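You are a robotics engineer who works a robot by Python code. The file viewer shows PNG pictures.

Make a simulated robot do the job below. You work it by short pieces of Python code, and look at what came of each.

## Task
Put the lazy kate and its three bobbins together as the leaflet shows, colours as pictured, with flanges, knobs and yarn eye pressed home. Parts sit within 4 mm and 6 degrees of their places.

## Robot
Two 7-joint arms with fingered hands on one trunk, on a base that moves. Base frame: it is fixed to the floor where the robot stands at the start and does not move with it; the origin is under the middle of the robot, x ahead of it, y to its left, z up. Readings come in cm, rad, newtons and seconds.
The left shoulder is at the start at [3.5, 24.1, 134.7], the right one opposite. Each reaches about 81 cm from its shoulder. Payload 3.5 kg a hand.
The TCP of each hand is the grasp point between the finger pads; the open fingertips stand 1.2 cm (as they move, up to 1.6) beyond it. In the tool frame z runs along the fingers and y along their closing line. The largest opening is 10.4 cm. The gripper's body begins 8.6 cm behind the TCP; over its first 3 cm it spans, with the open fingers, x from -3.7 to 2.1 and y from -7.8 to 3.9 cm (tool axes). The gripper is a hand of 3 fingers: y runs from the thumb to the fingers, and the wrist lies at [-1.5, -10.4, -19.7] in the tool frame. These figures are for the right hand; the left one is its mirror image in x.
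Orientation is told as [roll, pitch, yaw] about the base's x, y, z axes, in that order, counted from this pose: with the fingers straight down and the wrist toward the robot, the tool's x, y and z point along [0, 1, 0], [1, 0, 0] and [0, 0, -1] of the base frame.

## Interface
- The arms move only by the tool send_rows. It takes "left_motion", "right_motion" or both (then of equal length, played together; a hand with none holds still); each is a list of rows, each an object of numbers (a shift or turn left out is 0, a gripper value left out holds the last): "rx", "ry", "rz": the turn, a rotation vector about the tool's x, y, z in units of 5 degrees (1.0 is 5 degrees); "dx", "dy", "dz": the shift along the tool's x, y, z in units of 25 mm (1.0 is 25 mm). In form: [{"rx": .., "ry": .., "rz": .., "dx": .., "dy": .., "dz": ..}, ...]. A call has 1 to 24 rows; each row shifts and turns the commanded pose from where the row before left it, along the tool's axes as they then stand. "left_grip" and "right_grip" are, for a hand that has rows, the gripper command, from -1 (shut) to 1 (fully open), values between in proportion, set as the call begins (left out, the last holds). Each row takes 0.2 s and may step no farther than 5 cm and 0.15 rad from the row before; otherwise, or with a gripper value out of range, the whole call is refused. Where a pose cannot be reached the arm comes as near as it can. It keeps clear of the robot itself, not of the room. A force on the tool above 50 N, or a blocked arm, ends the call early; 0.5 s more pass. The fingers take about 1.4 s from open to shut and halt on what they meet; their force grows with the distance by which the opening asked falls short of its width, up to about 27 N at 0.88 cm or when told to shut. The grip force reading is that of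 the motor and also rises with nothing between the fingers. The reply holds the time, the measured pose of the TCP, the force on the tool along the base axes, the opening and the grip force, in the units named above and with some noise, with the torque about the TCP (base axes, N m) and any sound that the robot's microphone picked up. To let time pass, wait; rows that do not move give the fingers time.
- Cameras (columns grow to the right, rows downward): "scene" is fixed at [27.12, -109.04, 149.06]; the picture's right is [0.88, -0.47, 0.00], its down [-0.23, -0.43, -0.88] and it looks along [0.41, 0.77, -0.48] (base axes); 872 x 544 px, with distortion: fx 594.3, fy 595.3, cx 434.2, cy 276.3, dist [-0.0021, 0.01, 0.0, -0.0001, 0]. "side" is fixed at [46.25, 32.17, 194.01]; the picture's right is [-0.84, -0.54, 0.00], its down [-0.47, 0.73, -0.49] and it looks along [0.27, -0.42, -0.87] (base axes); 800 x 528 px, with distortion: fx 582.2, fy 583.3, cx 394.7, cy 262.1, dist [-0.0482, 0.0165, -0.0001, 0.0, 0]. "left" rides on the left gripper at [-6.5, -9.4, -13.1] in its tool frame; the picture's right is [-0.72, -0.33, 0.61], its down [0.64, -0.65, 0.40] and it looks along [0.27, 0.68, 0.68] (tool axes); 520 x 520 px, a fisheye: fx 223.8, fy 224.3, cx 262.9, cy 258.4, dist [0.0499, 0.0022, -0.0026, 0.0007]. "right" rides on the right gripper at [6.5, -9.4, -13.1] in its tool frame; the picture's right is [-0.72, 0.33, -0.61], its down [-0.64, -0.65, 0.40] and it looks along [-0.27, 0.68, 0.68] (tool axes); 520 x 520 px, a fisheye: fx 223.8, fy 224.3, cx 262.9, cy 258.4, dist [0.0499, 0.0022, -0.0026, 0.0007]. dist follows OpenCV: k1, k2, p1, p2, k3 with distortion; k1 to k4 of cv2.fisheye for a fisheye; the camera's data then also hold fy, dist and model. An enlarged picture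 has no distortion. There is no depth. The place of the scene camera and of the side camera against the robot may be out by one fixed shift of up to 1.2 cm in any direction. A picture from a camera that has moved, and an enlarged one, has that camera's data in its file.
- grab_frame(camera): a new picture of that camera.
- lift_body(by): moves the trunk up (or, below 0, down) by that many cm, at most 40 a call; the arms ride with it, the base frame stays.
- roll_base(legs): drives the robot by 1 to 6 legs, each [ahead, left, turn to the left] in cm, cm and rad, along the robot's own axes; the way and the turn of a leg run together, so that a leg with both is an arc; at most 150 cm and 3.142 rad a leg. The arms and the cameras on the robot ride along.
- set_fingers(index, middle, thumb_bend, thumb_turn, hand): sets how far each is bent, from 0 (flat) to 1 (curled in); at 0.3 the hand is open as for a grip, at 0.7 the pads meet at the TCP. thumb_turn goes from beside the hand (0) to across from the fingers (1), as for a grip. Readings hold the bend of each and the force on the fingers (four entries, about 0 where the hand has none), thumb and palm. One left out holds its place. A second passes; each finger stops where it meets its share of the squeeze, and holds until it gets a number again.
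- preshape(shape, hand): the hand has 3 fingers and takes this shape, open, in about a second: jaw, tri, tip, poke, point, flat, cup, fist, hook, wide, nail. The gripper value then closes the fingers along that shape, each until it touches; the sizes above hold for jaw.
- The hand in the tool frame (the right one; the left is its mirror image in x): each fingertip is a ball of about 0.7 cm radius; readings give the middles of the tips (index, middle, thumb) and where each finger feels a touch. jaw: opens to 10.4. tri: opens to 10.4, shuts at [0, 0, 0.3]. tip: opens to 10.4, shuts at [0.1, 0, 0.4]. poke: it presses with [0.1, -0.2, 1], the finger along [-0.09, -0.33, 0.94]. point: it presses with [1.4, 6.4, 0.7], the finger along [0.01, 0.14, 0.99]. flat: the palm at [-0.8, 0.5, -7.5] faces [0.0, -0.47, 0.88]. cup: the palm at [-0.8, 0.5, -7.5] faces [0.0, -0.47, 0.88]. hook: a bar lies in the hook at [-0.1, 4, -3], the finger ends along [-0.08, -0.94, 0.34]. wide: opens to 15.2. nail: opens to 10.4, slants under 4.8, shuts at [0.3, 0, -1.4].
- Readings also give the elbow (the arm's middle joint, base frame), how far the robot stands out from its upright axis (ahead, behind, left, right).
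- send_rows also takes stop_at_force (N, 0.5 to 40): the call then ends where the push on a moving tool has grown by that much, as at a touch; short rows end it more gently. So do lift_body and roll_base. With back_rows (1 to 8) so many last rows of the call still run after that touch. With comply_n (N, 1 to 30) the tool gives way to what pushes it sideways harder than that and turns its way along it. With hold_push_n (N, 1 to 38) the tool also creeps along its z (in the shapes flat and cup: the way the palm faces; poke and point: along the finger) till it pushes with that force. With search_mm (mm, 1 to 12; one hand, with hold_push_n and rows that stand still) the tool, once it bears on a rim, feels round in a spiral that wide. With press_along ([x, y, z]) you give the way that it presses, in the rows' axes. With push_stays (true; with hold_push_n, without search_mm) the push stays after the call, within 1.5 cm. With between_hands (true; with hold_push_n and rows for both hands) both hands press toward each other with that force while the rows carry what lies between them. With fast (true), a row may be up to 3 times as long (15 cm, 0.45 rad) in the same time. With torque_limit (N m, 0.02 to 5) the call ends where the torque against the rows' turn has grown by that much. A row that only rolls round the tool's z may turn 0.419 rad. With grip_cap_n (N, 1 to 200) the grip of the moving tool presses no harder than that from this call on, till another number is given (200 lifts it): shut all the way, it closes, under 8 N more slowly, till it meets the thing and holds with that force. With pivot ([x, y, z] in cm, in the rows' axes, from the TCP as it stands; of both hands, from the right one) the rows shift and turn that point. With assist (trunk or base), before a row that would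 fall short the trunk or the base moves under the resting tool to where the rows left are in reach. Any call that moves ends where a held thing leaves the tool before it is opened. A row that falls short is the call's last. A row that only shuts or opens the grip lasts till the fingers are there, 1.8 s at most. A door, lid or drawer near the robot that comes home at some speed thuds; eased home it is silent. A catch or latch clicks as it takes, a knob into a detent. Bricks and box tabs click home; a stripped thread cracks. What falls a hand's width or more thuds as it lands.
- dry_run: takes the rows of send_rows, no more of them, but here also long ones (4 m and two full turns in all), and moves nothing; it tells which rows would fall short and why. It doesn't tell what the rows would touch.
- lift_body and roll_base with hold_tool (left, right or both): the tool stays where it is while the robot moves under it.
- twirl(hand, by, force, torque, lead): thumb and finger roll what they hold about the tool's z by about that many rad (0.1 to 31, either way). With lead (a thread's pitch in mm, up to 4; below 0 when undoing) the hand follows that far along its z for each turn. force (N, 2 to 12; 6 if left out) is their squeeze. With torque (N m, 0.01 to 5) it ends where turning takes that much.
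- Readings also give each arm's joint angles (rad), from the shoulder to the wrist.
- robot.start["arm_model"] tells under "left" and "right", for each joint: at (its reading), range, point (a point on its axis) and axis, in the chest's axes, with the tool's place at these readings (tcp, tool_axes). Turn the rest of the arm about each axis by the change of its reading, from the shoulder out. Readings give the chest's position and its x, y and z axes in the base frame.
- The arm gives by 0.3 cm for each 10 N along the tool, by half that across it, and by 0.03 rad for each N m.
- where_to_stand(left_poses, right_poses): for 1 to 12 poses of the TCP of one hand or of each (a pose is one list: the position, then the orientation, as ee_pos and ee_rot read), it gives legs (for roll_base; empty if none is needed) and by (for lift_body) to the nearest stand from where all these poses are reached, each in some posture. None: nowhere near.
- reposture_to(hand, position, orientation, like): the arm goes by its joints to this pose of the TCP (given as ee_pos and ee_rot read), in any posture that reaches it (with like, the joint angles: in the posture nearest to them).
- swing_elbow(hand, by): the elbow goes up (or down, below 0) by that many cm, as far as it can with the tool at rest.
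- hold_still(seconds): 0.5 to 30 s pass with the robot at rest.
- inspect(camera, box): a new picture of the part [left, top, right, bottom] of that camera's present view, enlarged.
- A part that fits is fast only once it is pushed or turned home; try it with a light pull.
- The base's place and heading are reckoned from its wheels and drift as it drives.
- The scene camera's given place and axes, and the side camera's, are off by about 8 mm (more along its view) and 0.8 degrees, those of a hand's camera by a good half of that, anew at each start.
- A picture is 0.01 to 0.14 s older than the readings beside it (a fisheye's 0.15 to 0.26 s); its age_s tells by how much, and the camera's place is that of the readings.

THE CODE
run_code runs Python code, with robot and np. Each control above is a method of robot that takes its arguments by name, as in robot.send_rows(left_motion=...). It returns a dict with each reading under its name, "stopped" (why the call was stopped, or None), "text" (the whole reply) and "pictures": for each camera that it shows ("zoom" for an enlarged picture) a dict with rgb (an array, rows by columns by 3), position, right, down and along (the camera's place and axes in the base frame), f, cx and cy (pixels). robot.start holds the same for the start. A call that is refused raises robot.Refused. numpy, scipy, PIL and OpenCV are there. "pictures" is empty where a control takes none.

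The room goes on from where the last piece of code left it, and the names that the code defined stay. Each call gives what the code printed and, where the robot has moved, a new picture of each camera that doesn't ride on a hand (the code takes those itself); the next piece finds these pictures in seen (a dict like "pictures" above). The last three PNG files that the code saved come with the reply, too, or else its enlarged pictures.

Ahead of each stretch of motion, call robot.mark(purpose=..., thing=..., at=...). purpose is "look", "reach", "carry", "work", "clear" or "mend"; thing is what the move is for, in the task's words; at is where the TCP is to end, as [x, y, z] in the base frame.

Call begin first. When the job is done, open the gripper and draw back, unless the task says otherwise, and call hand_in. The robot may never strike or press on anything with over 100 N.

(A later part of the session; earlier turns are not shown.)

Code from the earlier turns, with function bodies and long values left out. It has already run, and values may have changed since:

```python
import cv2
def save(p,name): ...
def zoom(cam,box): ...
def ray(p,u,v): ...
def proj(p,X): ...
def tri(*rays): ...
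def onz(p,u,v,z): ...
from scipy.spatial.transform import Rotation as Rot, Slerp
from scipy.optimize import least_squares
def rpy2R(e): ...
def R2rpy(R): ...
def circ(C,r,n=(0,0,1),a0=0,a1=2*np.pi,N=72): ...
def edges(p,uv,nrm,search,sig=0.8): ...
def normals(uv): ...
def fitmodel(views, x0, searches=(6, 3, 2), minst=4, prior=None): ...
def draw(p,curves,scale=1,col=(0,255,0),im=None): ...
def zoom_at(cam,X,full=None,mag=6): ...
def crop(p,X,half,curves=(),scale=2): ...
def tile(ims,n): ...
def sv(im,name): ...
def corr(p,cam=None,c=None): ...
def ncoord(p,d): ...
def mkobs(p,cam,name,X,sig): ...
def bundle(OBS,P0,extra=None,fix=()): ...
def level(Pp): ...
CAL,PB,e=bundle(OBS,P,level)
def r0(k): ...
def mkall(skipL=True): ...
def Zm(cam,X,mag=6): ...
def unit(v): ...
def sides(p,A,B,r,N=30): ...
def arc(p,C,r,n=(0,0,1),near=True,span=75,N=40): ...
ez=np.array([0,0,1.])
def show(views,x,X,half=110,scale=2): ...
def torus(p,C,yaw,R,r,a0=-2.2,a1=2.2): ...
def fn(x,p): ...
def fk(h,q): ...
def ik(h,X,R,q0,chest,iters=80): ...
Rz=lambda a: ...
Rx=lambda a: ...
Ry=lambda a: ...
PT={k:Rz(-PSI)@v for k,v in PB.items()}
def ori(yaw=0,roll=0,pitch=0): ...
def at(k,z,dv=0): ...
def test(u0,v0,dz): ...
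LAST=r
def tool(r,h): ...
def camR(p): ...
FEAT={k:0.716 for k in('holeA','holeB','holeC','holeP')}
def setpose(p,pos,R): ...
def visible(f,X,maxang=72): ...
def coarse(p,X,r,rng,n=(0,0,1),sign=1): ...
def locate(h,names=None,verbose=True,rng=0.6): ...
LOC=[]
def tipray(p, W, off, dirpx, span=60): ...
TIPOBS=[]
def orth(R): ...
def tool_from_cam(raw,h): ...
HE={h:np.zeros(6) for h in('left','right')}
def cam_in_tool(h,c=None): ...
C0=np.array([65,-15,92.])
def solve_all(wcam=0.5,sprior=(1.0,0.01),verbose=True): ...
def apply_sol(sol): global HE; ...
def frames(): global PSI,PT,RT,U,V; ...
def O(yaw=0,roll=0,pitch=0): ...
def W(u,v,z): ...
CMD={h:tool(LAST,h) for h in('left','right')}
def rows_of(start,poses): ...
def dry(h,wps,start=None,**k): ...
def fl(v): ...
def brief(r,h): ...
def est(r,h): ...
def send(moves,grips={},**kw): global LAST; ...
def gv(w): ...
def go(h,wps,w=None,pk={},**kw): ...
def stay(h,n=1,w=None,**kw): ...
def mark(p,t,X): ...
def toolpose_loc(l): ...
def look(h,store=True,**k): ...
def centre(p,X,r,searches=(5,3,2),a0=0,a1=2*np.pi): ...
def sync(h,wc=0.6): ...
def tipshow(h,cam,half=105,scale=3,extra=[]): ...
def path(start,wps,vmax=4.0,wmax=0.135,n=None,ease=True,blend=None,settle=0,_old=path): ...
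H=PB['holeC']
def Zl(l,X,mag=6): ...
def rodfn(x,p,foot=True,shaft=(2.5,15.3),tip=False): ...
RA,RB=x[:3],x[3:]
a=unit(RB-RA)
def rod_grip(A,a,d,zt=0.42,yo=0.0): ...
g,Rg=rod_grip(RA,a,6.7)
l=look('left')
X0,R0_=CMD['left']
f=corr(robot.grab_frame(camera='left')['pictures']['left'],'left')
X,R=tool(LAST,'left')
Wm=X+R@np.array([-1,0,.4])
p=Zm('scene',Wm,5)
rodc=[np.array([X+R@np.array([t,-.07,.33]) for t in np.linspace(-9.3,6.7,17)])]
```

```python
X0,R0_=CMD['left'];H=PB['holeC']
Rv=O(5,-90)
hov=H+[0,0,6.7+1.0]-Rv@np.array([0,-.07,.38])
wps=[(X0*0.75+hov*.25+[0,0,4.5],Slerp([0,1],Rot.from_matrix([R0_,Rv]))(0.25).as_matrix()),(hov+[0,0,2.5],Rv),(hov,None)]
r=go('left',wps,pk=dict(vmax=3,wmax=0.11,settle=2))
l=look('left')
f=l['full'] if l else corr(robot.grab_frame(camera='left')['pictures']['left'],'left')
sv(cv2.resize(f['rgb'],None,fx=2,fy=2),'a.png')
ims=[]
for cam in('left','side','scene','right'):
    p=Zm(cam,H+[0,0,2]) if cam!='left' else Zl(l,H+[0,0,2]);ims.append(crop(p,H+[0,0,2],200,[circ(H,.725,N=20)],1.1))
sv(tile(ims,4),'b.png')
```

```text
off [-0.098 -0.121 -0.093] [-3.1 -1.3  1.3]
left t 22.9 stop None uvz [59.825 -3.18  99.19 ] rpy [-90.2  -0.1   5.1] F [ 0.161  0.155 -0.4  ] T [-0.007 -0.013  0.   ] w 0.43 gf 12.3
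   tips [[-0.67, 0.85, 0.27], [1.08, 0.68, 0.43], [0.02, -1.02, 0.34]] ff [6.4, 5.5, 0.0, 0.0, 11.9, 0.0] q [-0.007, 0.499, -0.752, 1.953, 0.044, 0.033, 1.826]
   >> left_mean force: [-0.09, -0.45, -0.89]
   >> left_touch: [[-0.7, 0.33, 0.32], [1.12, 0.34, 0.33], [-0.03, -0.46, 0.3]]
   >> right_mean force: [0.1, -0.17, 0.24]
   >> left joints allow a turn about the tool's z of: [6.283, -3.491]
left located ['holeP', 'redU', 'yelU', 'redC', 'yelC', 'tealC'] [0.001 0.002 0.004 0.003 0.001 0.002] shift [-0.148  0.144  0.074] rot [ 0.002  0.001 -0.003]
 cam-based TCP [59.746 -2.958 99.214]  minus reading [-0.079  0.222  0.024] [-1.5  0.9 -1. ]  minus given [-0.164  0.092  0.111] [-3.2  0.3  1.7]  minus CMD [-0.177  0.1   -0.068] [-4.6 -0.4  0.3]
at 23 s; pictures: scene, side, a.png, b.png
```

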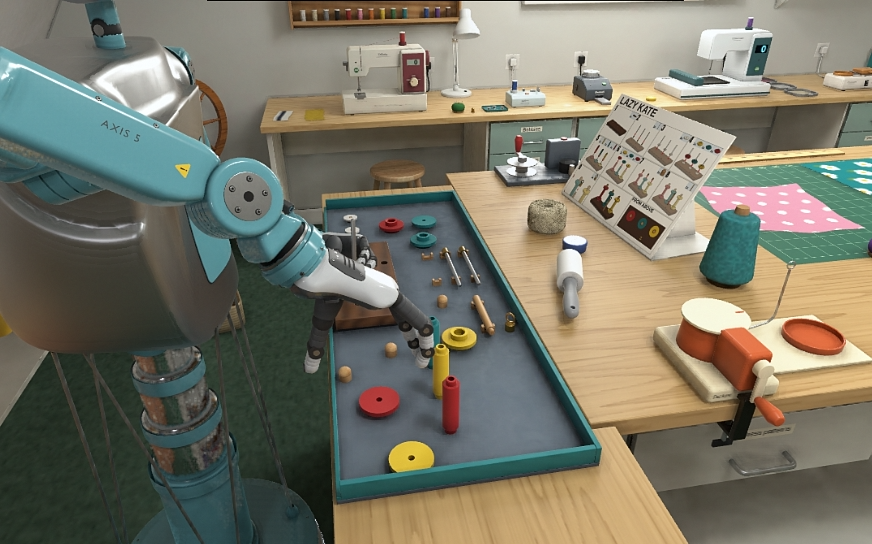

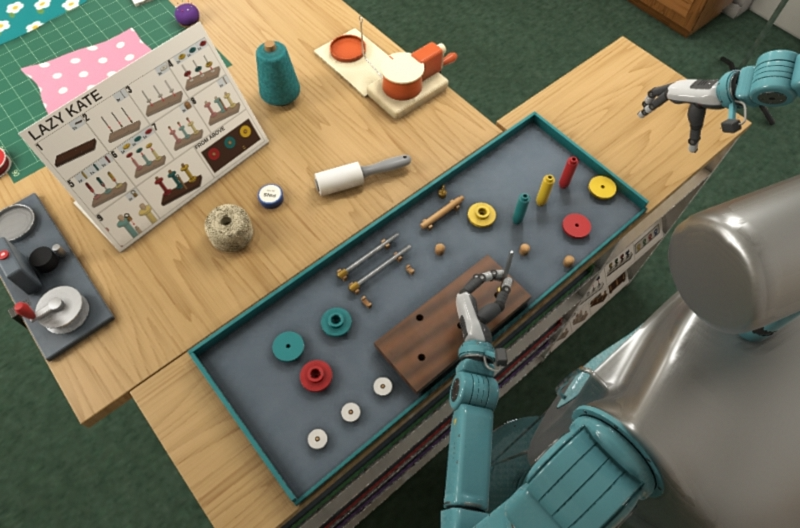

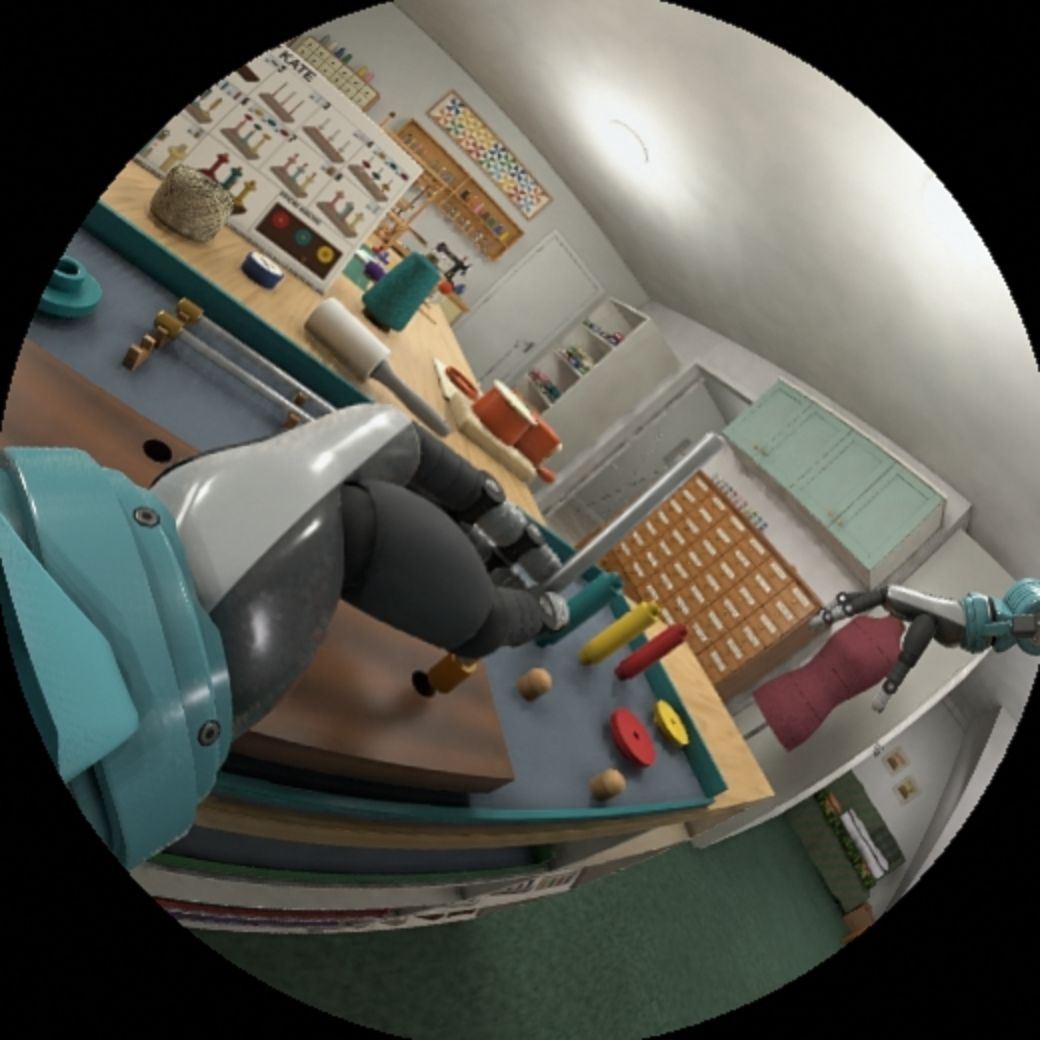

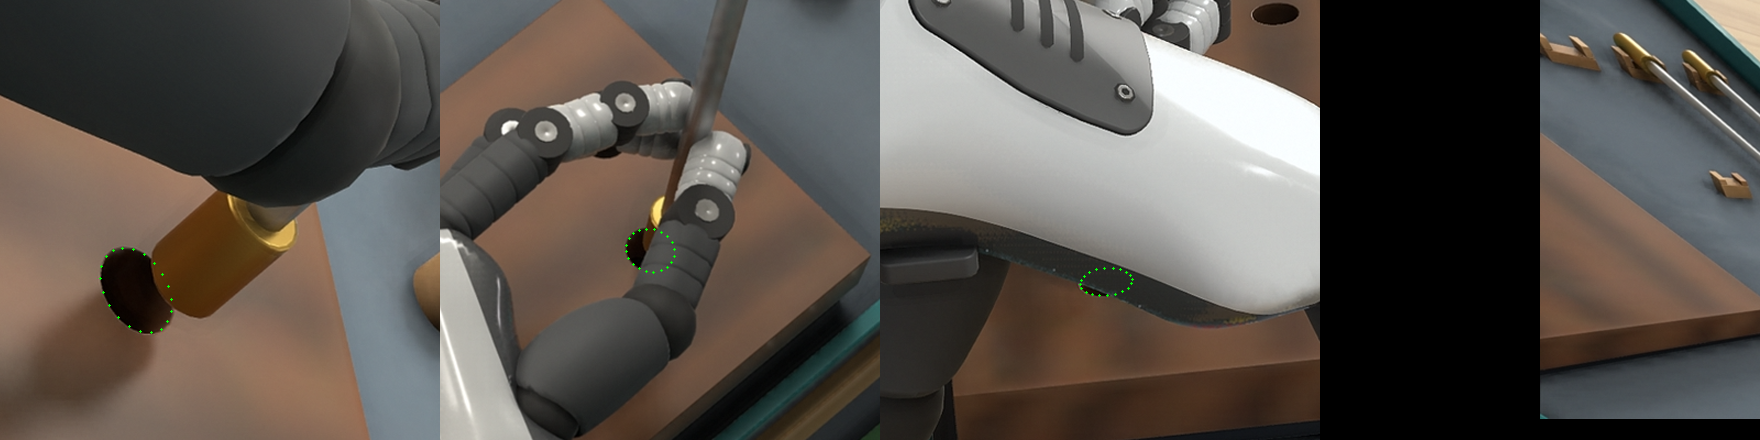

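```python
def fit_rod(l,A0,a0,side_rng=(9,15.5),scene_rng=(10,15.5),show=True):
    top=A0+a0*13
    pl1=Zl(l,A0+a0*1);pl2=Zl(l,top,4.5);psd=Zm('side',top);psc=Zm('scene',top)
    def ax(x): return x[:3],unit([x[3],x[4],1])
    def f1(x):
        A,a=ax(x);return sides(pl1,A+a*.35,A+a*1.7,0.7,20)+[arc(pl1,A+a*.2,0.7,a,span=50,N=20)]
    def f2(x):
        A,a=ax(x);return sides(pl2,A+a*10,A+a*15.5,0.4,25)
    def f3(x):
        A,a=ax(x);return sides(psd,A+a*side_rng[0],A+a*side_rng[1],0.4,25)
    def f4(x):
        A,a=ax(x);return sides(psc,A+a*scene_rng[0],A+a*scene_rng[1],0.4,25)
    vs=[(pl1,f1),(pl2,f2),(psd,f3),(psc,f4)]
    x=np.r_[A0,a0[:2]/a0[2]]
    x,q=fitmodel(vs[:2],x,searches=(14,8,4),minst=3,prior=lambda y:np.r_[(y[:2]+y[3:]*6.7-A0[:2]-a0[:2]*6.7)*20,(y[3:]-x[3:])*30])
    x,q=fitmodel(vs,x,searches=(7,4,2),minst=3)
    A,a=ax(x);print('rod foot',RT.T@A,'axis',RT.T@a,q)
    if show:
        ims=[crop(p,A+a*(1 if i==0 else 13),200,[c[::2] for c in fn(x)]+[circ(A+a*16,.24,a,N=10)],1.1) for i,(p,fn) in enumerate(vs)];sv(tile(ims,4),'a.png')
    return A,a
X,R=toolpose_loc(l)
A,a=fit_rod(l,X+R@np.array([6.7,-.07,.32]),-R[:,0])
print('foot-hole',RT.T@(A-H),'in tool',R.T@(A-X),R.T@a)
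```

```text
rod foot [59.684 -3.708 92.255] axis [-0.022  0.06   0.998] (0.35, 117, 0.79)
foot-hole [-0.202 -0.265  0.673] in tool [ 6.962 -0.127  0.71 ] [-0.998 -0.017 -0.057]
at 23 s; pictures: a.png
```

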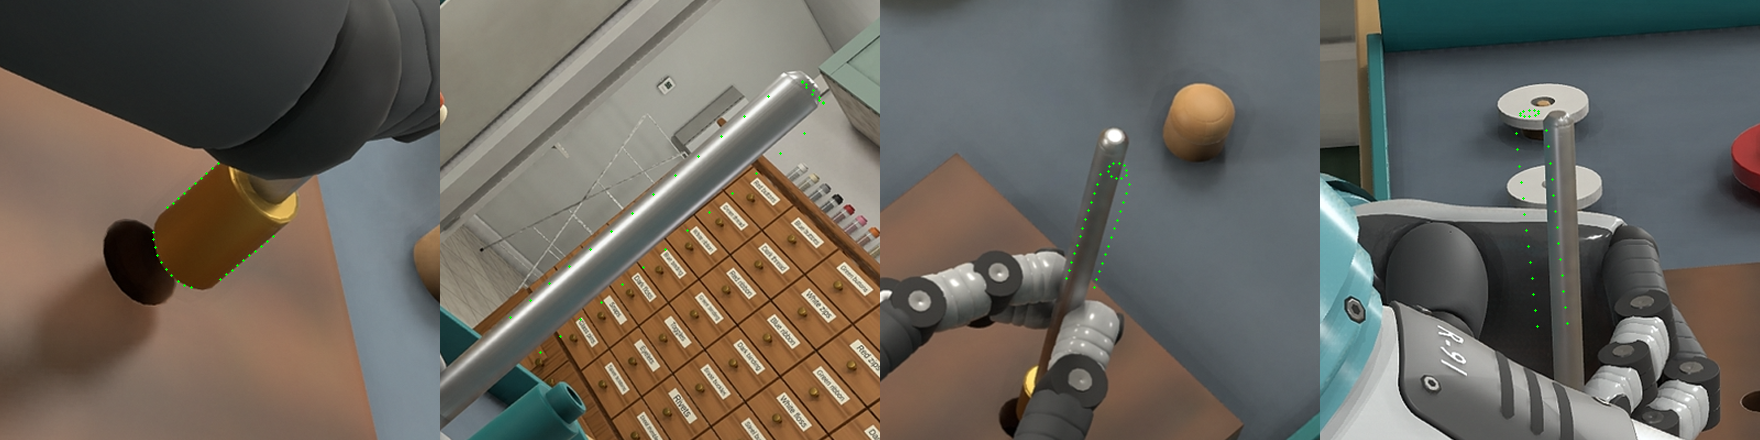

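```python
def pick(p,Xc,half,scale,u,v):
    c=(proj(p,Xc)[0]*scale).astype(int);h=int(half*scale)
    return ray(p,(c[0]-h+u+.5)/scale-.5,(c[1]-h+v+.5)/scale-.5)
X,R=toolpose_loc(l);A0=X+R@np.array([6.7,-.07,.32]);a0=-R[:,0];top=A0+a0*13
pl1=Zl(l,A0+a0*1);pl2=Zl(l,top,4.5);psd=Zm('side',top);psc=Zm('scene',top)
c=A+a*13
T,e=tri(pick(pl2,c,200,1.1,364,81),pick(psd,c,200,1.1,234,136),pick(psc,c,200,1.1,239,115));print(RT.T@T,e)
def fit_foot(l,T,G,pl1,A0=None):
    a=unit(T-G);A0=T-a*16
    def f1(x):
        a=unit(T-x);return sides(pl1,x+a*.35,x+a*1.7,0.7,20)+[arc(pl1,x+a*.02,0.55,a,span=30,N=20)][:0]+[arc(pl1,x+a*.17,0.7,a,span=70,N=20)[[0,1,2,3,-4,-3,-2,-1]]][:0]
    pr=lambda x:np.r_[(np.linalg.norm(T-x)-16)*30,np.cross(G-x,unit(T-x))*10]
    x,q=fitmodel([(pl1,f1)],A0,searches=(14,8,4,2),minst=3,prior=pr)
    a=unit(T-x);print('foot',RT.T@x,'axis',RT.T@a,q,'len',np.linalg.norm(T-x),'grip miss',np.linalg.norm(np.cross(G-x,a)))
    return x,a,f1
G=X+R@np.array([0,-.07,.32])
A,a,f1=fit_foot(l,T,G,pl1)
print('foot-hole',RT.T@(A-H),'in tool',R.T@(A-X),R.T@a)
ims=[crop(pl1,A+a,110,f1(A)+[circ(A,.55,a,N=24),circ(A+a*2,.7,a,N=24),circ(H,.725,N=24)],2)]
for p in(pl2,psd,psc): ims.append(crop(p,A+a*13,200,sides(p,A+a*9,T,.4,14)+[circ(T,.24,a,N=10)],1.1))
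ims.append(crop(Zm('side',A),A,110,[circ(A+a*2,.7,a,N=24),circ(A+a*.2,.7,a,N=24)],2))
sv(tile(ims,3),'a.png')
```

```text
[ 60.09   -3.321 108.383] [0.04, 0.02, 0.02]
foot [59.651 -3.68  92.393] axis [0.027 0.022 0.999] (0.05, 41, 0.98) len 15.999999922735086 grip miss 0.2786245781608872
foot-hole [-0.235 -0.237  0.81 ] in tool [ 6.825 -0.157  0.68 ] [-0.999  0.029 -0.015]
at 23 s; pictures: a.png
```

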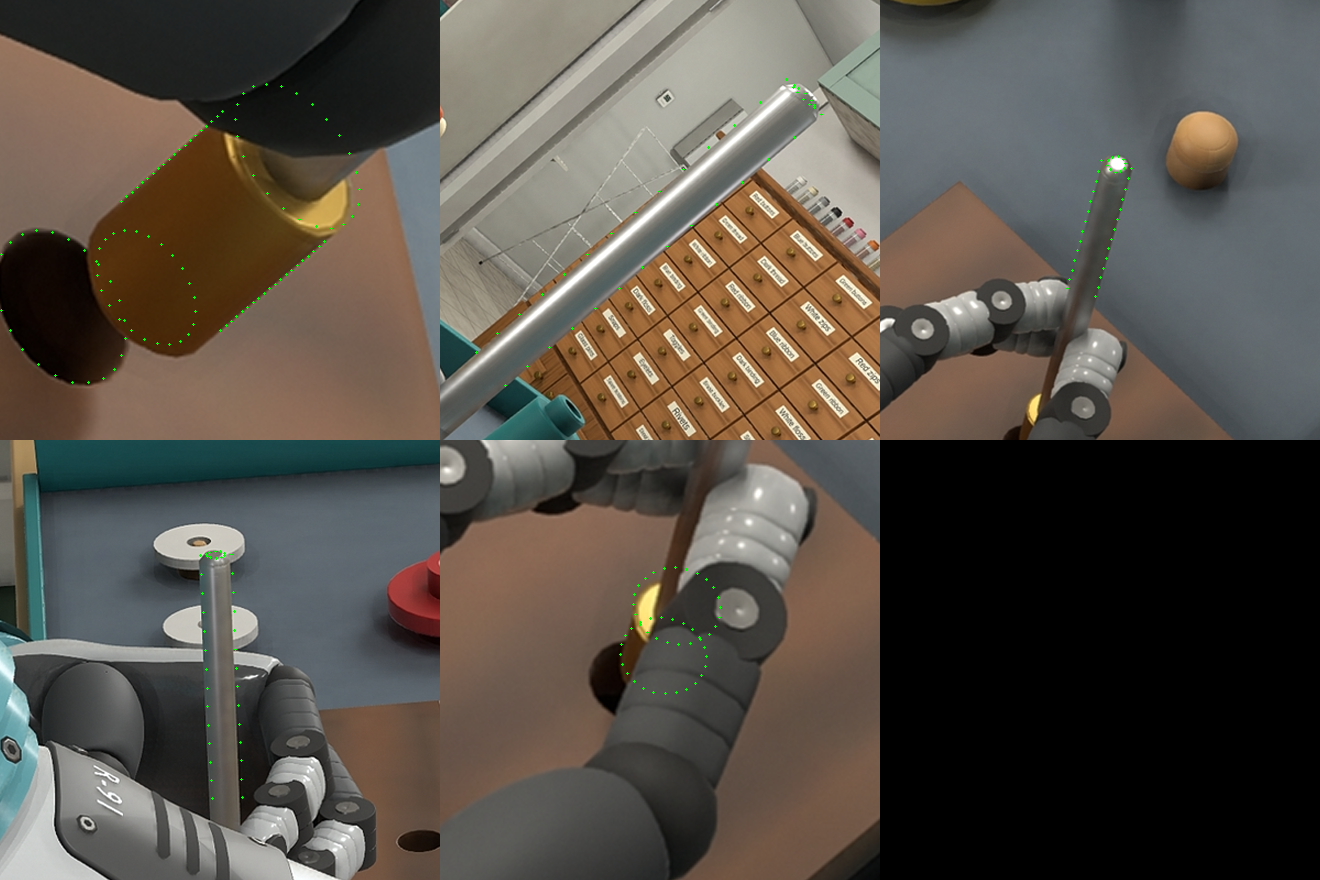

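```python
def rot_between(a,b):
    c=np.cross(a,b);s=np.linalg.norm(c)
    return np.eye(3) if s<1e-9 else Rot.from_rotvec(c/s*np.arctan2(s,a@b)).as_matrix()
def carry_pose(X,R,A,a,tgt,k=1.0):
    dR=Rot.from_rotvec(k*Rot.from_matrix(rot_between(a,ez)).as_rotvec()).as_matrix()
    return tgt+dR@(X-A),dR@R
A=A-a*0.07
HELD=dict(Ac=l['R'].T@(A-l['pos']),ac=l['R'].T@a)
CMD['left']=(X,R)
tg=carry_pose(X,R,A,a,H+[0,0,0.25])
r=go('left',[tg],pk=dict(vmax=0.5,settle=2))
l=look('left')
def held(l): return l['pos']+l['R']@HELD['Ac'],l['R']@HELD['ac']
A,a=held(l);print('foot-hole',RT.T@(A-H),RT.T@a)
p=Zl(l,A+a)
ims=[crop(p,A+a,110,sides(p,A+a*.2,A+a*2,.7,10)+[circ(A,.55,a,N=24),circ(A+a*2,.7,a,N=24),circ(H,.725,N=24)],3)]
for cam in('scene','side'): p=Zm(cam,A+a*13);ims.append(crop(p,A+a*13,165,sides(p,A+a*9,A+a*16,.4,14)+[circ(A+a*16,.24,a,N=10)],2))
sv(tile(ims,3),'a.png')
```

```text
off [ 0.106 -0.041  0.181] [ 1.3  0.4 -0.7]
left t 24.0 stop None uvz [59.899 -2.915 98.92 ] rpy [-89.   -1.7   5. ] F [-0.656  0.424 -0.9  ] T [-0.032 -0.031 -0.01 ] w 0.43 gf 11.6
   tips [[-0.67, 0.85, 0.27], [1.08, 0.68, 0.43], [0.02, -1.02, 0.34]] ff [6.5, 5.4, 0.1, 0.0, 12.0, 0.1] q [-0.005, 0.504, -0.75, 1.946, 0.031, 0.044, 1.81]
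   >> left_mean force: [-0.15, -0.25, -0.59]
   >> left_touch: [[-0.68, 0.24, 0.31], [1.05, 0.25, 0.31], [0.02, -0.54, 0.35]]
   >> right_mean force: [-0.11, -0.02, -0.27]
   >> left joints allow a turn about the tool's z of: [6.283, -3.491]
left located ['redU', 'yelU', 'yelC', 'tealC'] [0.001 0.002 0.003 0.003] shift [-0.162  0.013 -0.03 ] rot [-0.001  0.002 -0.002]
 cam-based TCP [59.829 -2.754 98.859]  minus reading [-0.07   0.161 -0.061] [-1.2  0.2 -1.5]  minus given [-0.179 -0.063 -0.015] [-2.   0.9 -1.2]  minus CMD [0.036 0.12  0.12 ] [ 0.1  0.6 -2.2]
foot-hole [0.031 0.121 0.37 ] [ 0.001 -0.     1.   ]
at 24 s; pictures: scene, side, a.png
```

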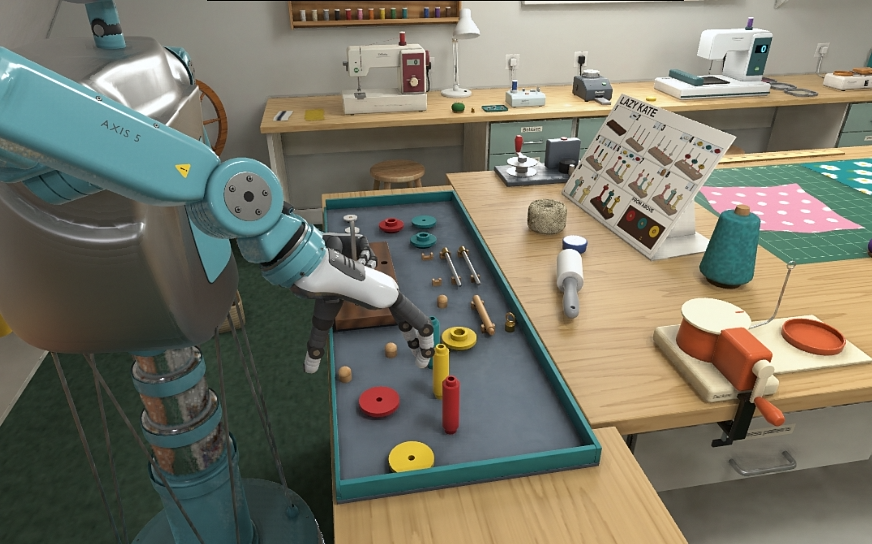

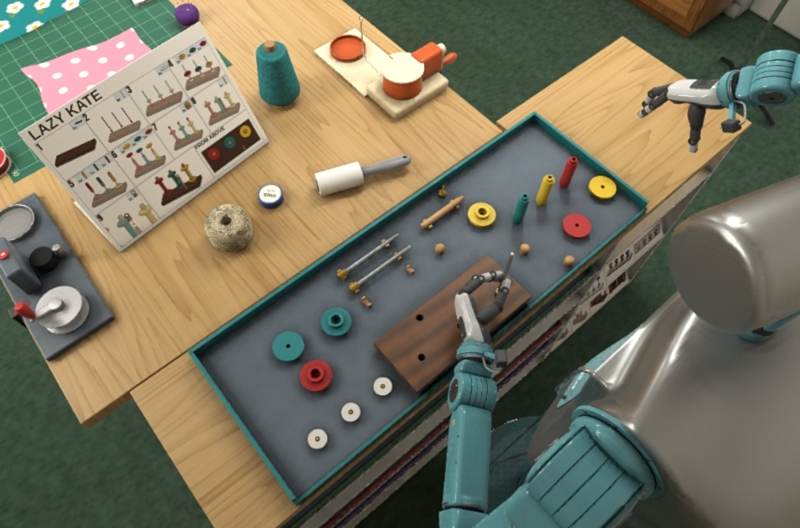

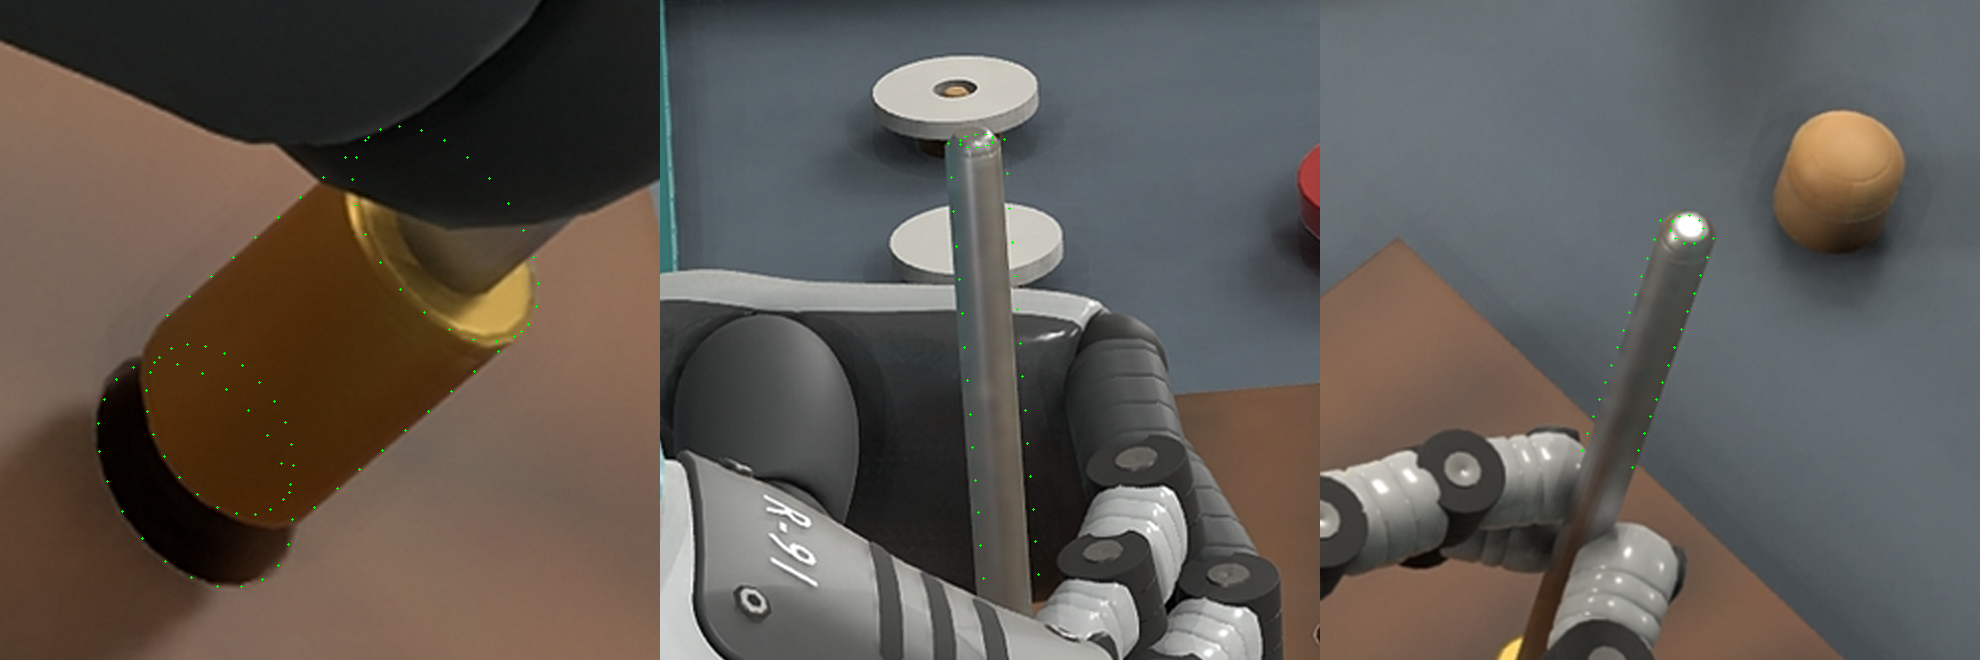

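```python
X,R=toolpose_loc(l);CMD['left']=(X,R)
X1=X-V*0.09-U*0.02
ps=[(X1+[0,0,-0.15],R)]+[(X1+[0,0,-z],R) for z in(0.4,0.65,0.95,1.3,1.65,2.0,2.3)]
r=send({'left':ps},stop_at_force=4)
l=look('left',store=False)
A,a=held(l);print('foot-hole',RT.T@(A-H),RT.T@a)
p=Zl(l,H+ez)
ims=[crop(p,H+ez,110,[circ(A+a*2,.7,a,N=24),circ(H,.725,N=24)],3)]
for cam in('scene','side'): p=Zm(cam,A+a*13);ims.append(crop(p,A+a*13,165,sides(p,A+a*9,A+a*16,.4,14)+[circ(A+a*16,.24,a,N=10)],2))
sv(tile(ims,3),'a.png')
```

```text
off [ 0.229 -0.216 -0.189] [ 1.2 -0.2  1.5]
left t 26.0 stop None uvz [60.039 -3.06  96.37 ] rpy [-89.   -1.7   5. ] F [-0.239 -0.913 -0.6  ] T [-0.01  -0.003  0.03 ] w 0.34 gf 12.0
   tips [[-0.61, 0.77, 0.38], [1.08, 0.68, 0.43], [0.02, -1.02, 0.34]] ff [6.5, 4.8, 0.0, 0.0, 11.4, 0.0] q [-0.003, 0.478, -0.761, 1.848, 0.028, 0.122, 1.792]
   >> left_touch: [[-0.66, 0.33, 0.34], [1.11, 0.17, 0.41], [0.03, -0.5, 0.31]]
   >> left joints allow a turn about the tool's z of: [6.283, -3.491]
left located ['holeP', 'redU', 'yelU', 'tealC'] [0.    0.002 0.001 0.001] shift [-0.121  0.162  0.137] rot [ 0.     0.002 -0.003]
 cam-based TCP [59.841 -2.916 96.594]  minus reading [-0.198  0.144  0.224] [-1.7  0.9 -1. ]  minus given [-0.168  0.1    0.167] [-3.1  0.8  0.1]  minus CMD [ 0.031 -0.072  0.035] [-0.5  0.7  0.5]
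foot-hole [ 0.037 -0.044 -1.895] [0.001 0.    1.   ]
at 26 s; pictures: scene, side, a.png
```

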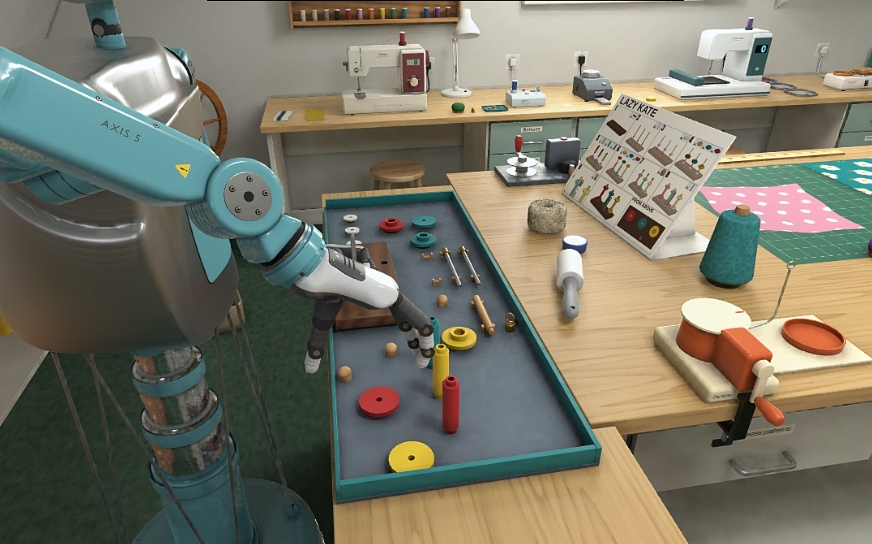

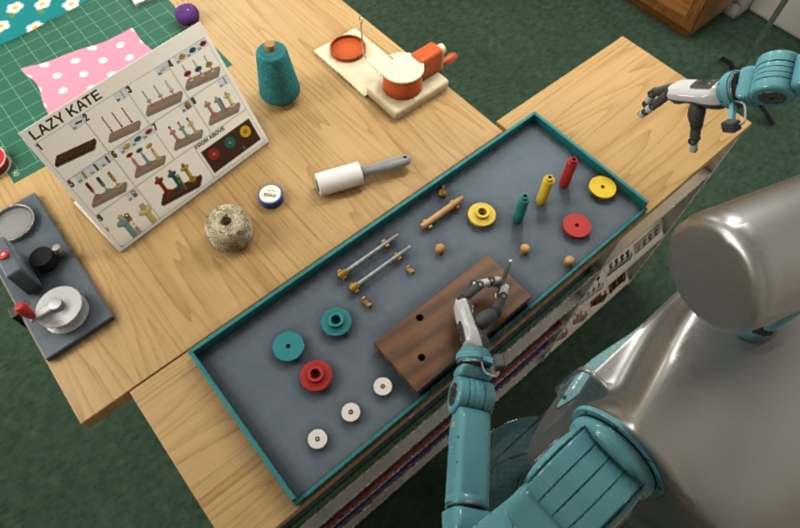

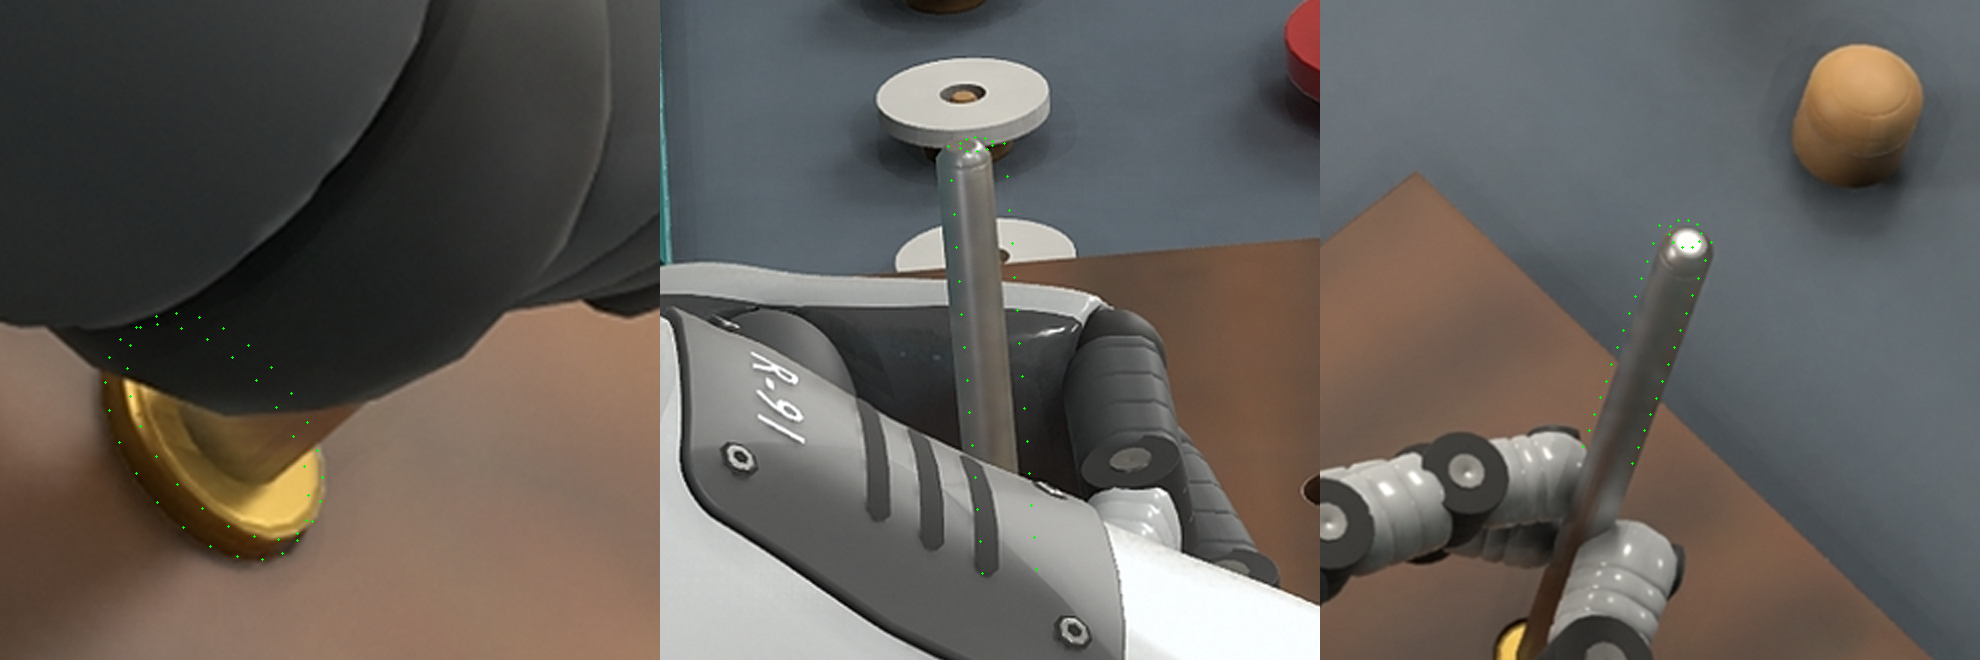

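```python
TOUCH=[]
t=(6.825-0.07)
TOUCH.append(('left',HELD['Ac']+HELD['ac']*6.89,np.array([0,-.09,.33]),np.array([0,1,1.])))
def solve_all(wcam=0.5,sprior=(1.0,0.0005),verbose=True):
    def unpack(x): return 1+x[0],Rot.from_rotvec(x[1:4]).as_matrix(),x[4:7],x[7:10],{'left':x[10:16],'right':x[16:22]}
    def toolavg(l):
        X1,R1_=l['tool'];X2,R2=tool_from_cam(l['raw'],l['h'])
        return X1+(X2-X1)*wcam,Rot.from_rotvec(wcam*Rot.from_matrix(R2@R1_.T).as_rotvec()).as_matrix()@R1_
    TA=[toolavg(l) for l in LOC]
    def res(x,det=False):
        s,Rm,t,so,he=unpack(x);out=[[(s-sprior[0])/sprior[1]],x[1:3]/0.002,[x[3]/0.02],x[4:7]/2,so/[0.5,0.5,0.01]]
        for h in he: out+=[he[h][:3]/0.007,he[h][3:]/0.5]
        D=[]
        for l,(X,R) in zip(LOC,TA):
            if l.get('start'): X=Rz(so[2])@X+[so[0],so[1],0];R=Rz(so[2])@R
            cp,cr=cam_in_tool(l['h'],he[l['h']])
            pm=C0+t+s*Rm@(l['pos']-C0);Rc=Rm@l['R']
            dp=pm-(X+R@cp);dr=Rot.from_matrix(Rc@(R@cr).T).as_rotvec();w=1 if len(l['ob'])>=6 else 0.7
            out+=[w*dp/0.06,w*dr/0.0012];D.append((l['h'],RT.T@dp,RT.T@dr*1000))
        for h,j,cam,tp,d,p,(X,R) in TIPOBS:
            tp=tp+[0,0,0.05]
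            if cam==h:
                cp,cr=cam_in_tool(h,he[h]);e=np.cross(tp-cp,cr@d)
            else:
                X,R=TA[0 if h=='left' else 1];q=corr(p,cam)
                e=np.cross(X+R@tp-(C0+t+s*Rm@(q['position']-C0)),Rm@camR(q)@d)
            out.append(e/0.15);D.append((h+str(j)+cam,e))
        for h,pc,pt,w in TOUCH:
            cp,cr=cam_in_tool(h,he[h]);e=(cp+cr@pc-pt)*w;out.append(e/0.04);D.append(('touch',e))
        return D if det else np.concatenate(out)
    sol=least_squares(res,np.r_[np.zeros(10),HE['left'],HE['right']],loss='soft_l1',f_scale=2)
    if verbose:
        print('scale',1+sol.x[0],'rot',sol.x[1:4].round(4),'t',RT.T@sol.x[4:7],'start',sol.x[7:10]);print(sol.x[10:16],sol.x[16:22],'cost',sol.cost)
        if verbose>1:
            for d in res(sol.x,True): print(*d)
    return unpack(sol.x)
sol=solve_all(verbose=2);apply_sol(sol)
for k in('holeA','holeB','holeC','rodA2','rodA3'): print(k,PT[k])
```

```text
scale 1.0001037846246352 rot [ 0.001 -0.001  0.001] t [-0.011 -0.021  0.068] start [-0.036 -0.011  0.002]
[-0.    -0.001 -0.003 -0.025  0.365 -0.882] [-0.003  0.     0.007  0.31   0.164  0.131] cost 44.76068343426158
left [ 0.107  0.027 -0.127] [0.651 0.048 0.578]
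right [ 0.085 -0.087 -0.031] [0.624 0.679 0.707]
left [ 0.033 -0.016 -0.032] [1.586 1.184 1.181]
right [-0.033  0.016  0.032] [-0.113 -0.58  -0.605]
left [-0.227  0.155  0.112] [-9.724 -5.779 -1.423]
left [-0.02   0.04  -0.112] [ 0.429  0.499 -0.374]
left [ 0.018 -0.012  0.051] [-0.823  0.587 -0.13 ]
left [ 0.038 -0.103 -0.045] [-0.084  0.558 -1.848]
left0left [-0.121  0.043  0.001]
left1left [-0.036  0.017  0.   ]
left2left [ 0.068 -0.035 -0.021]
right0right [-0.08  -0.072  0.048]
right1right [-0.07  -0.047  0.016]
right2right [ 0.016  0.094 -0.016]
left2scene [0.017 0.018 0.091]
left0scene [ 0.165 -0.075  0.037]
left1side [-0.047 -0.023 -0.001]
right2scene [-0.094 -0.001 -0.028]
right1scene [0.027 0.018 0.036]
right0side [-0.195  0.033 -0.044]
right2side [ 0.012 -0.011  0.011]
touch [-0.    -0.001  0.092]
holeA [59.877 16.502 91.65 ]
holeB [59.877  6.504 91.642]
holeC [59.877 -3.497 91.635]
rodA2 [80.129 17.764 90.166]
rodA3 [84.132 17.759 90.166]
at 26 s; pictures: none, as the robot has not moved
```

```python
LOC.pop(4);apply_sol(solve_all())
FEAT.pop('holeC')
def release_to(h,w,n=2):
    return stay(h,n,w=w)
def rodpose(i,d=6.7,zt=0.42): return rod_grip(PB['rodA'+i],unit(PB['rodB'+i]-PB['rodA'+i]),d,zt)
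sync('left',0.5);X0,R0_=CMD['left']
mark('clear','spindle rod',X0+V*3.5)
r=stay('left',1,w=1.8)
g,Rg=rodpose('2')
mark('reach','spindle rod',g)
wps=[(X0+V*4+[0,0,0.7],R0_),(W(71,8,100),O(2,-50)),(g+[0,0,6],Rg),(g+[0,0,2.0],Rg)]
r=go('left',wps,pk=dict(vmax=3.5,settle=2))
l=look('left')
H=PB['holeC'];p=Zm('side',H+ez*7,5);p2=Zm('scene',H+ez*10,5)
sv(tile([tipshow('left','scene',90),draw(p,sides(p,H,H+ez*14,.4,14)+[circ(H+ez*14,.24,N=10),circ(H,.7,N=20)]),crop(p2,H+ez*10,270,sides(p2,H,H+ez*14,.4,14)+[circ(H+ez*14,.24,N=10)],1)],3),'a.png')
```

```text
scale 0.999984811981738 rot [ 0.001 -0.001  0.   ] t [-0.017  0.022  0.032] start [-0.072  0.012  0.002]
[-0.001 -0.002 -0.002 -0.005  0.348 -0.87 ] [-0.002  0.     0.007  0.316  0.171  0.134] cost 15.86557149928105
   off [ 0.024 -0.019  0.011] [-0.7 -0.1  0.6]
left t 27.3 stop None uvz [60.047 -3.089 96.41 ] rpy [-89.   -1.7   4.9] F [ 0.25  -0.131  0.   ] T [ 0.013 -0.007  0.   ] w 1.85 gf 0.0
   tips [[-0.63, 1.54, 0.39], [1.12, 1.67, 0.42], [0.06, -1.68, 0.32]] ff [0.0, 0.0, 0.1, 0.0, 0.1, 0.1] q [-0.003, 0.478, -0.761, 1.85, 0.028, 0.12, 1.792]
   >> left_mean force: [-0.16, -0.02, -0.2]
   >> right_mean force: [0.19, -0.16, -0.26]
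   >> left joints allow a turn about the tool's z of: [6.283, -3.491]
   off [-0.145 -0.016 -0.071] [-1.4 -5.   4.9]
left t 31.0 stop None uvz [79.968 11.067 92.55 ] rpy [ 0.  -0.3  0.3] F [0.293 0.405 0.2  ] T [ 0.015 -0.016 -0.01 ] w 1.89 gf 0.0
   tips [[-0.63, 1.54, 0.39], [1.12, 1.67, 0.42], [0.06, -1.68, 0.32]] ff [0.1, 0.0, 0.1, 0.0, 0.0, 0.1] q [1.274, 0.517, -1.592, 1.552, 0.614, -1.114, 1.295]
   >> left_mean force: [0.0, 0.09, -0.21]
   >> right_mean force: [-0.17, -0.01, 0.16]
   >> left joints allow a turn about the tool's z of: [0.698, -1.571]
left located ['holeP', 'tealU'] [0. 0.] shift [ 0.04   0.053 -0.085] rot [-0.    -0.    -0.001]
 cam-based TCP [79.948 11.161 92.597]  minus reading [-0.02   0.094  0.047] [-0.9  3.1  1.1]  minus given [ 0.017  0.068 -0.087] [-0.2  0.   0.7]  minus CMD [-0.165  0.078 -0.024] [-2.3 -1.9  6. ]
at 31 s; pictures: scene, side
```

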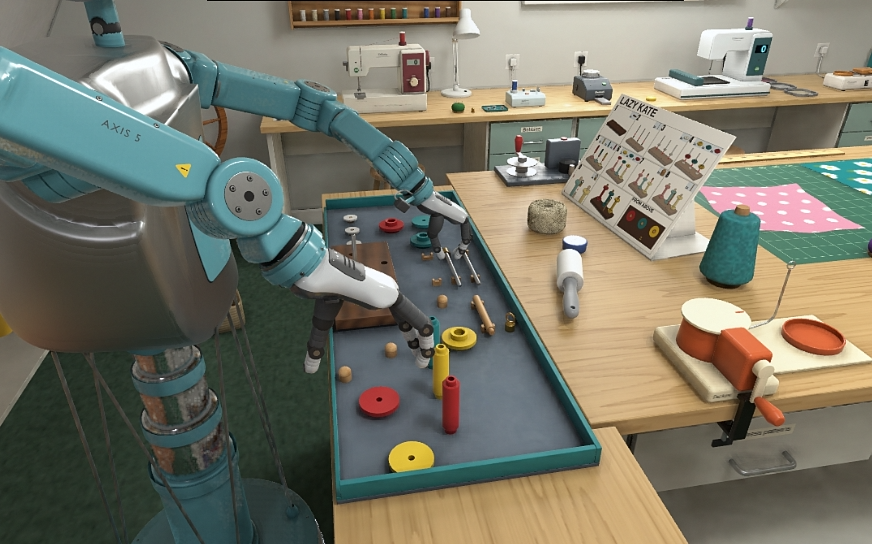

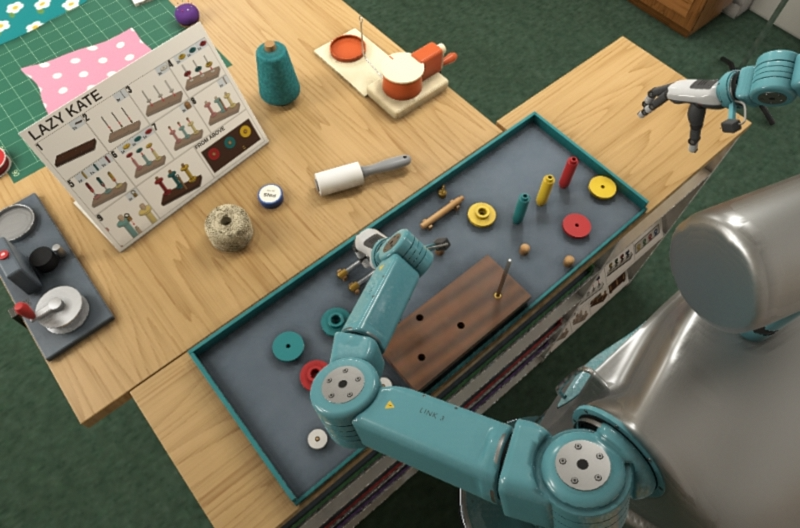

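View /workdir/runs/start0/a.png

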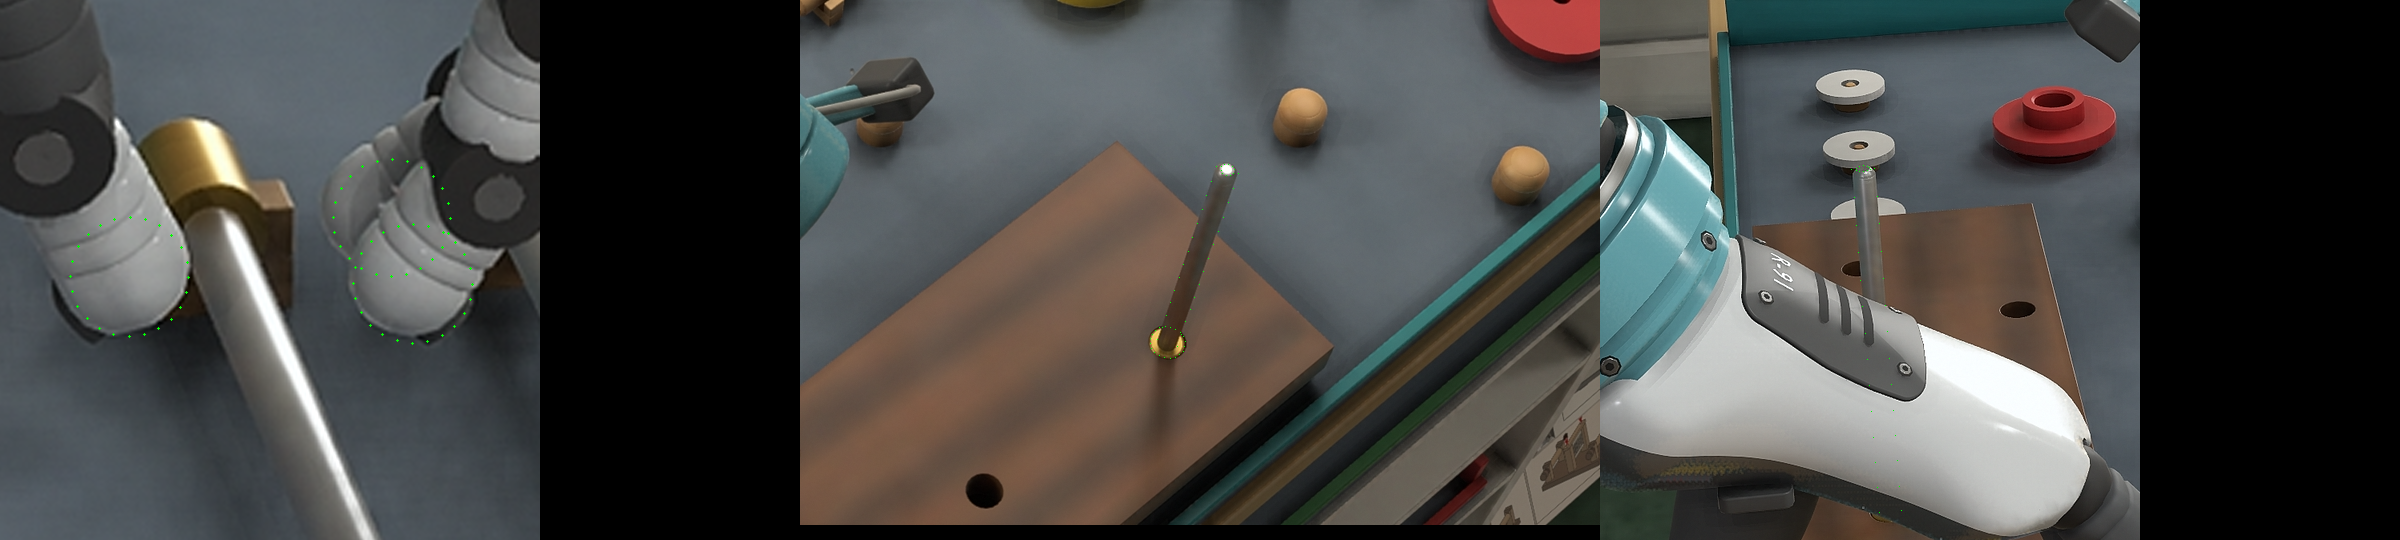

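```python
def best(h,l,wl=0.6):
    X1,R1_=sync(h,0.5)
    if l is None: return X1,R1_
    X2,R2=toolpose_loc(l);wl=wl if len(l['ob'])<4 else 0.9
    CMD[h]=(X1+(X2-X1)*wl,Rot.from_rotvec(wl*Rot.from_matrix(R2@R1_.T).as_rotvec()).as_matrix()@R1_);return CMD[h]
best('left',l)
g,Rg=rodpose('2',zt=0.36)
r=go('left',[(g,Rg)],pk=dict(vmax=1.5))
r=stay('left',1,w=0,grip_cap_n=12)
```

```text
off [ 0.114 -0.009  0.019] [-1.4 -4.  -4.1]
left t 32.1 stop None uvz [80.227 11.075 90.58 ] rpy [ 0.  -0.2 -0.2] F [0.484 0.465 1.   ] T [-0.003  0.01   0.03 ] w 1.89 gf 0.0
   tips [[-0.63, 1.54, 0.39], [1.12, 1.67, 0.42], [0.06, -1.68, 0.32]] ff [0.1, 0.0, 0.0, 0.0, 0.0, 0.0] q [1.26, 0.499, -1.627, 1.503, 0.595, -1.061, 1.307]
   >> left joints allow a turn about the tool's z of: [0.698, -1.571]
   off [ 0.173 -0.064 -0.051] [-1.4 -4.  -4.1]
left t 33.4 stop None uvz [80.286 11.02  90.51 ] rpy [ 0.  -0.2 -0.2] F [ 2.022 -0.103  0.6  ] T [-0.01  -0.003 -0.02 ] w 0.4 gf 12.2
   tips [[-0.6, 0.69, 0.39], [1.12, 0.81, 0.36], [0.0, -1.01, 0.18]] ff [7.5, 4.1, 0.0, 0.0, 9.3, 0.0] q [1.26, 0.497, -1.625, 1.501, 0.597, -1.061, 1.306]
   >> left_mean force: [0.64, -0.27, 0.38]
   >> left_touch: [[-0.6, 0.31, 0.46], [1.16, 0.29, 0.53], [0.02, -0.53, 0.31]]
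   >> right_mean force: [-0.07, -0.18, -0.04]
   >> left joints allow a turn about the tool's z of: [0.698, -1.571]
at 33 s; pictures: scene, side
```

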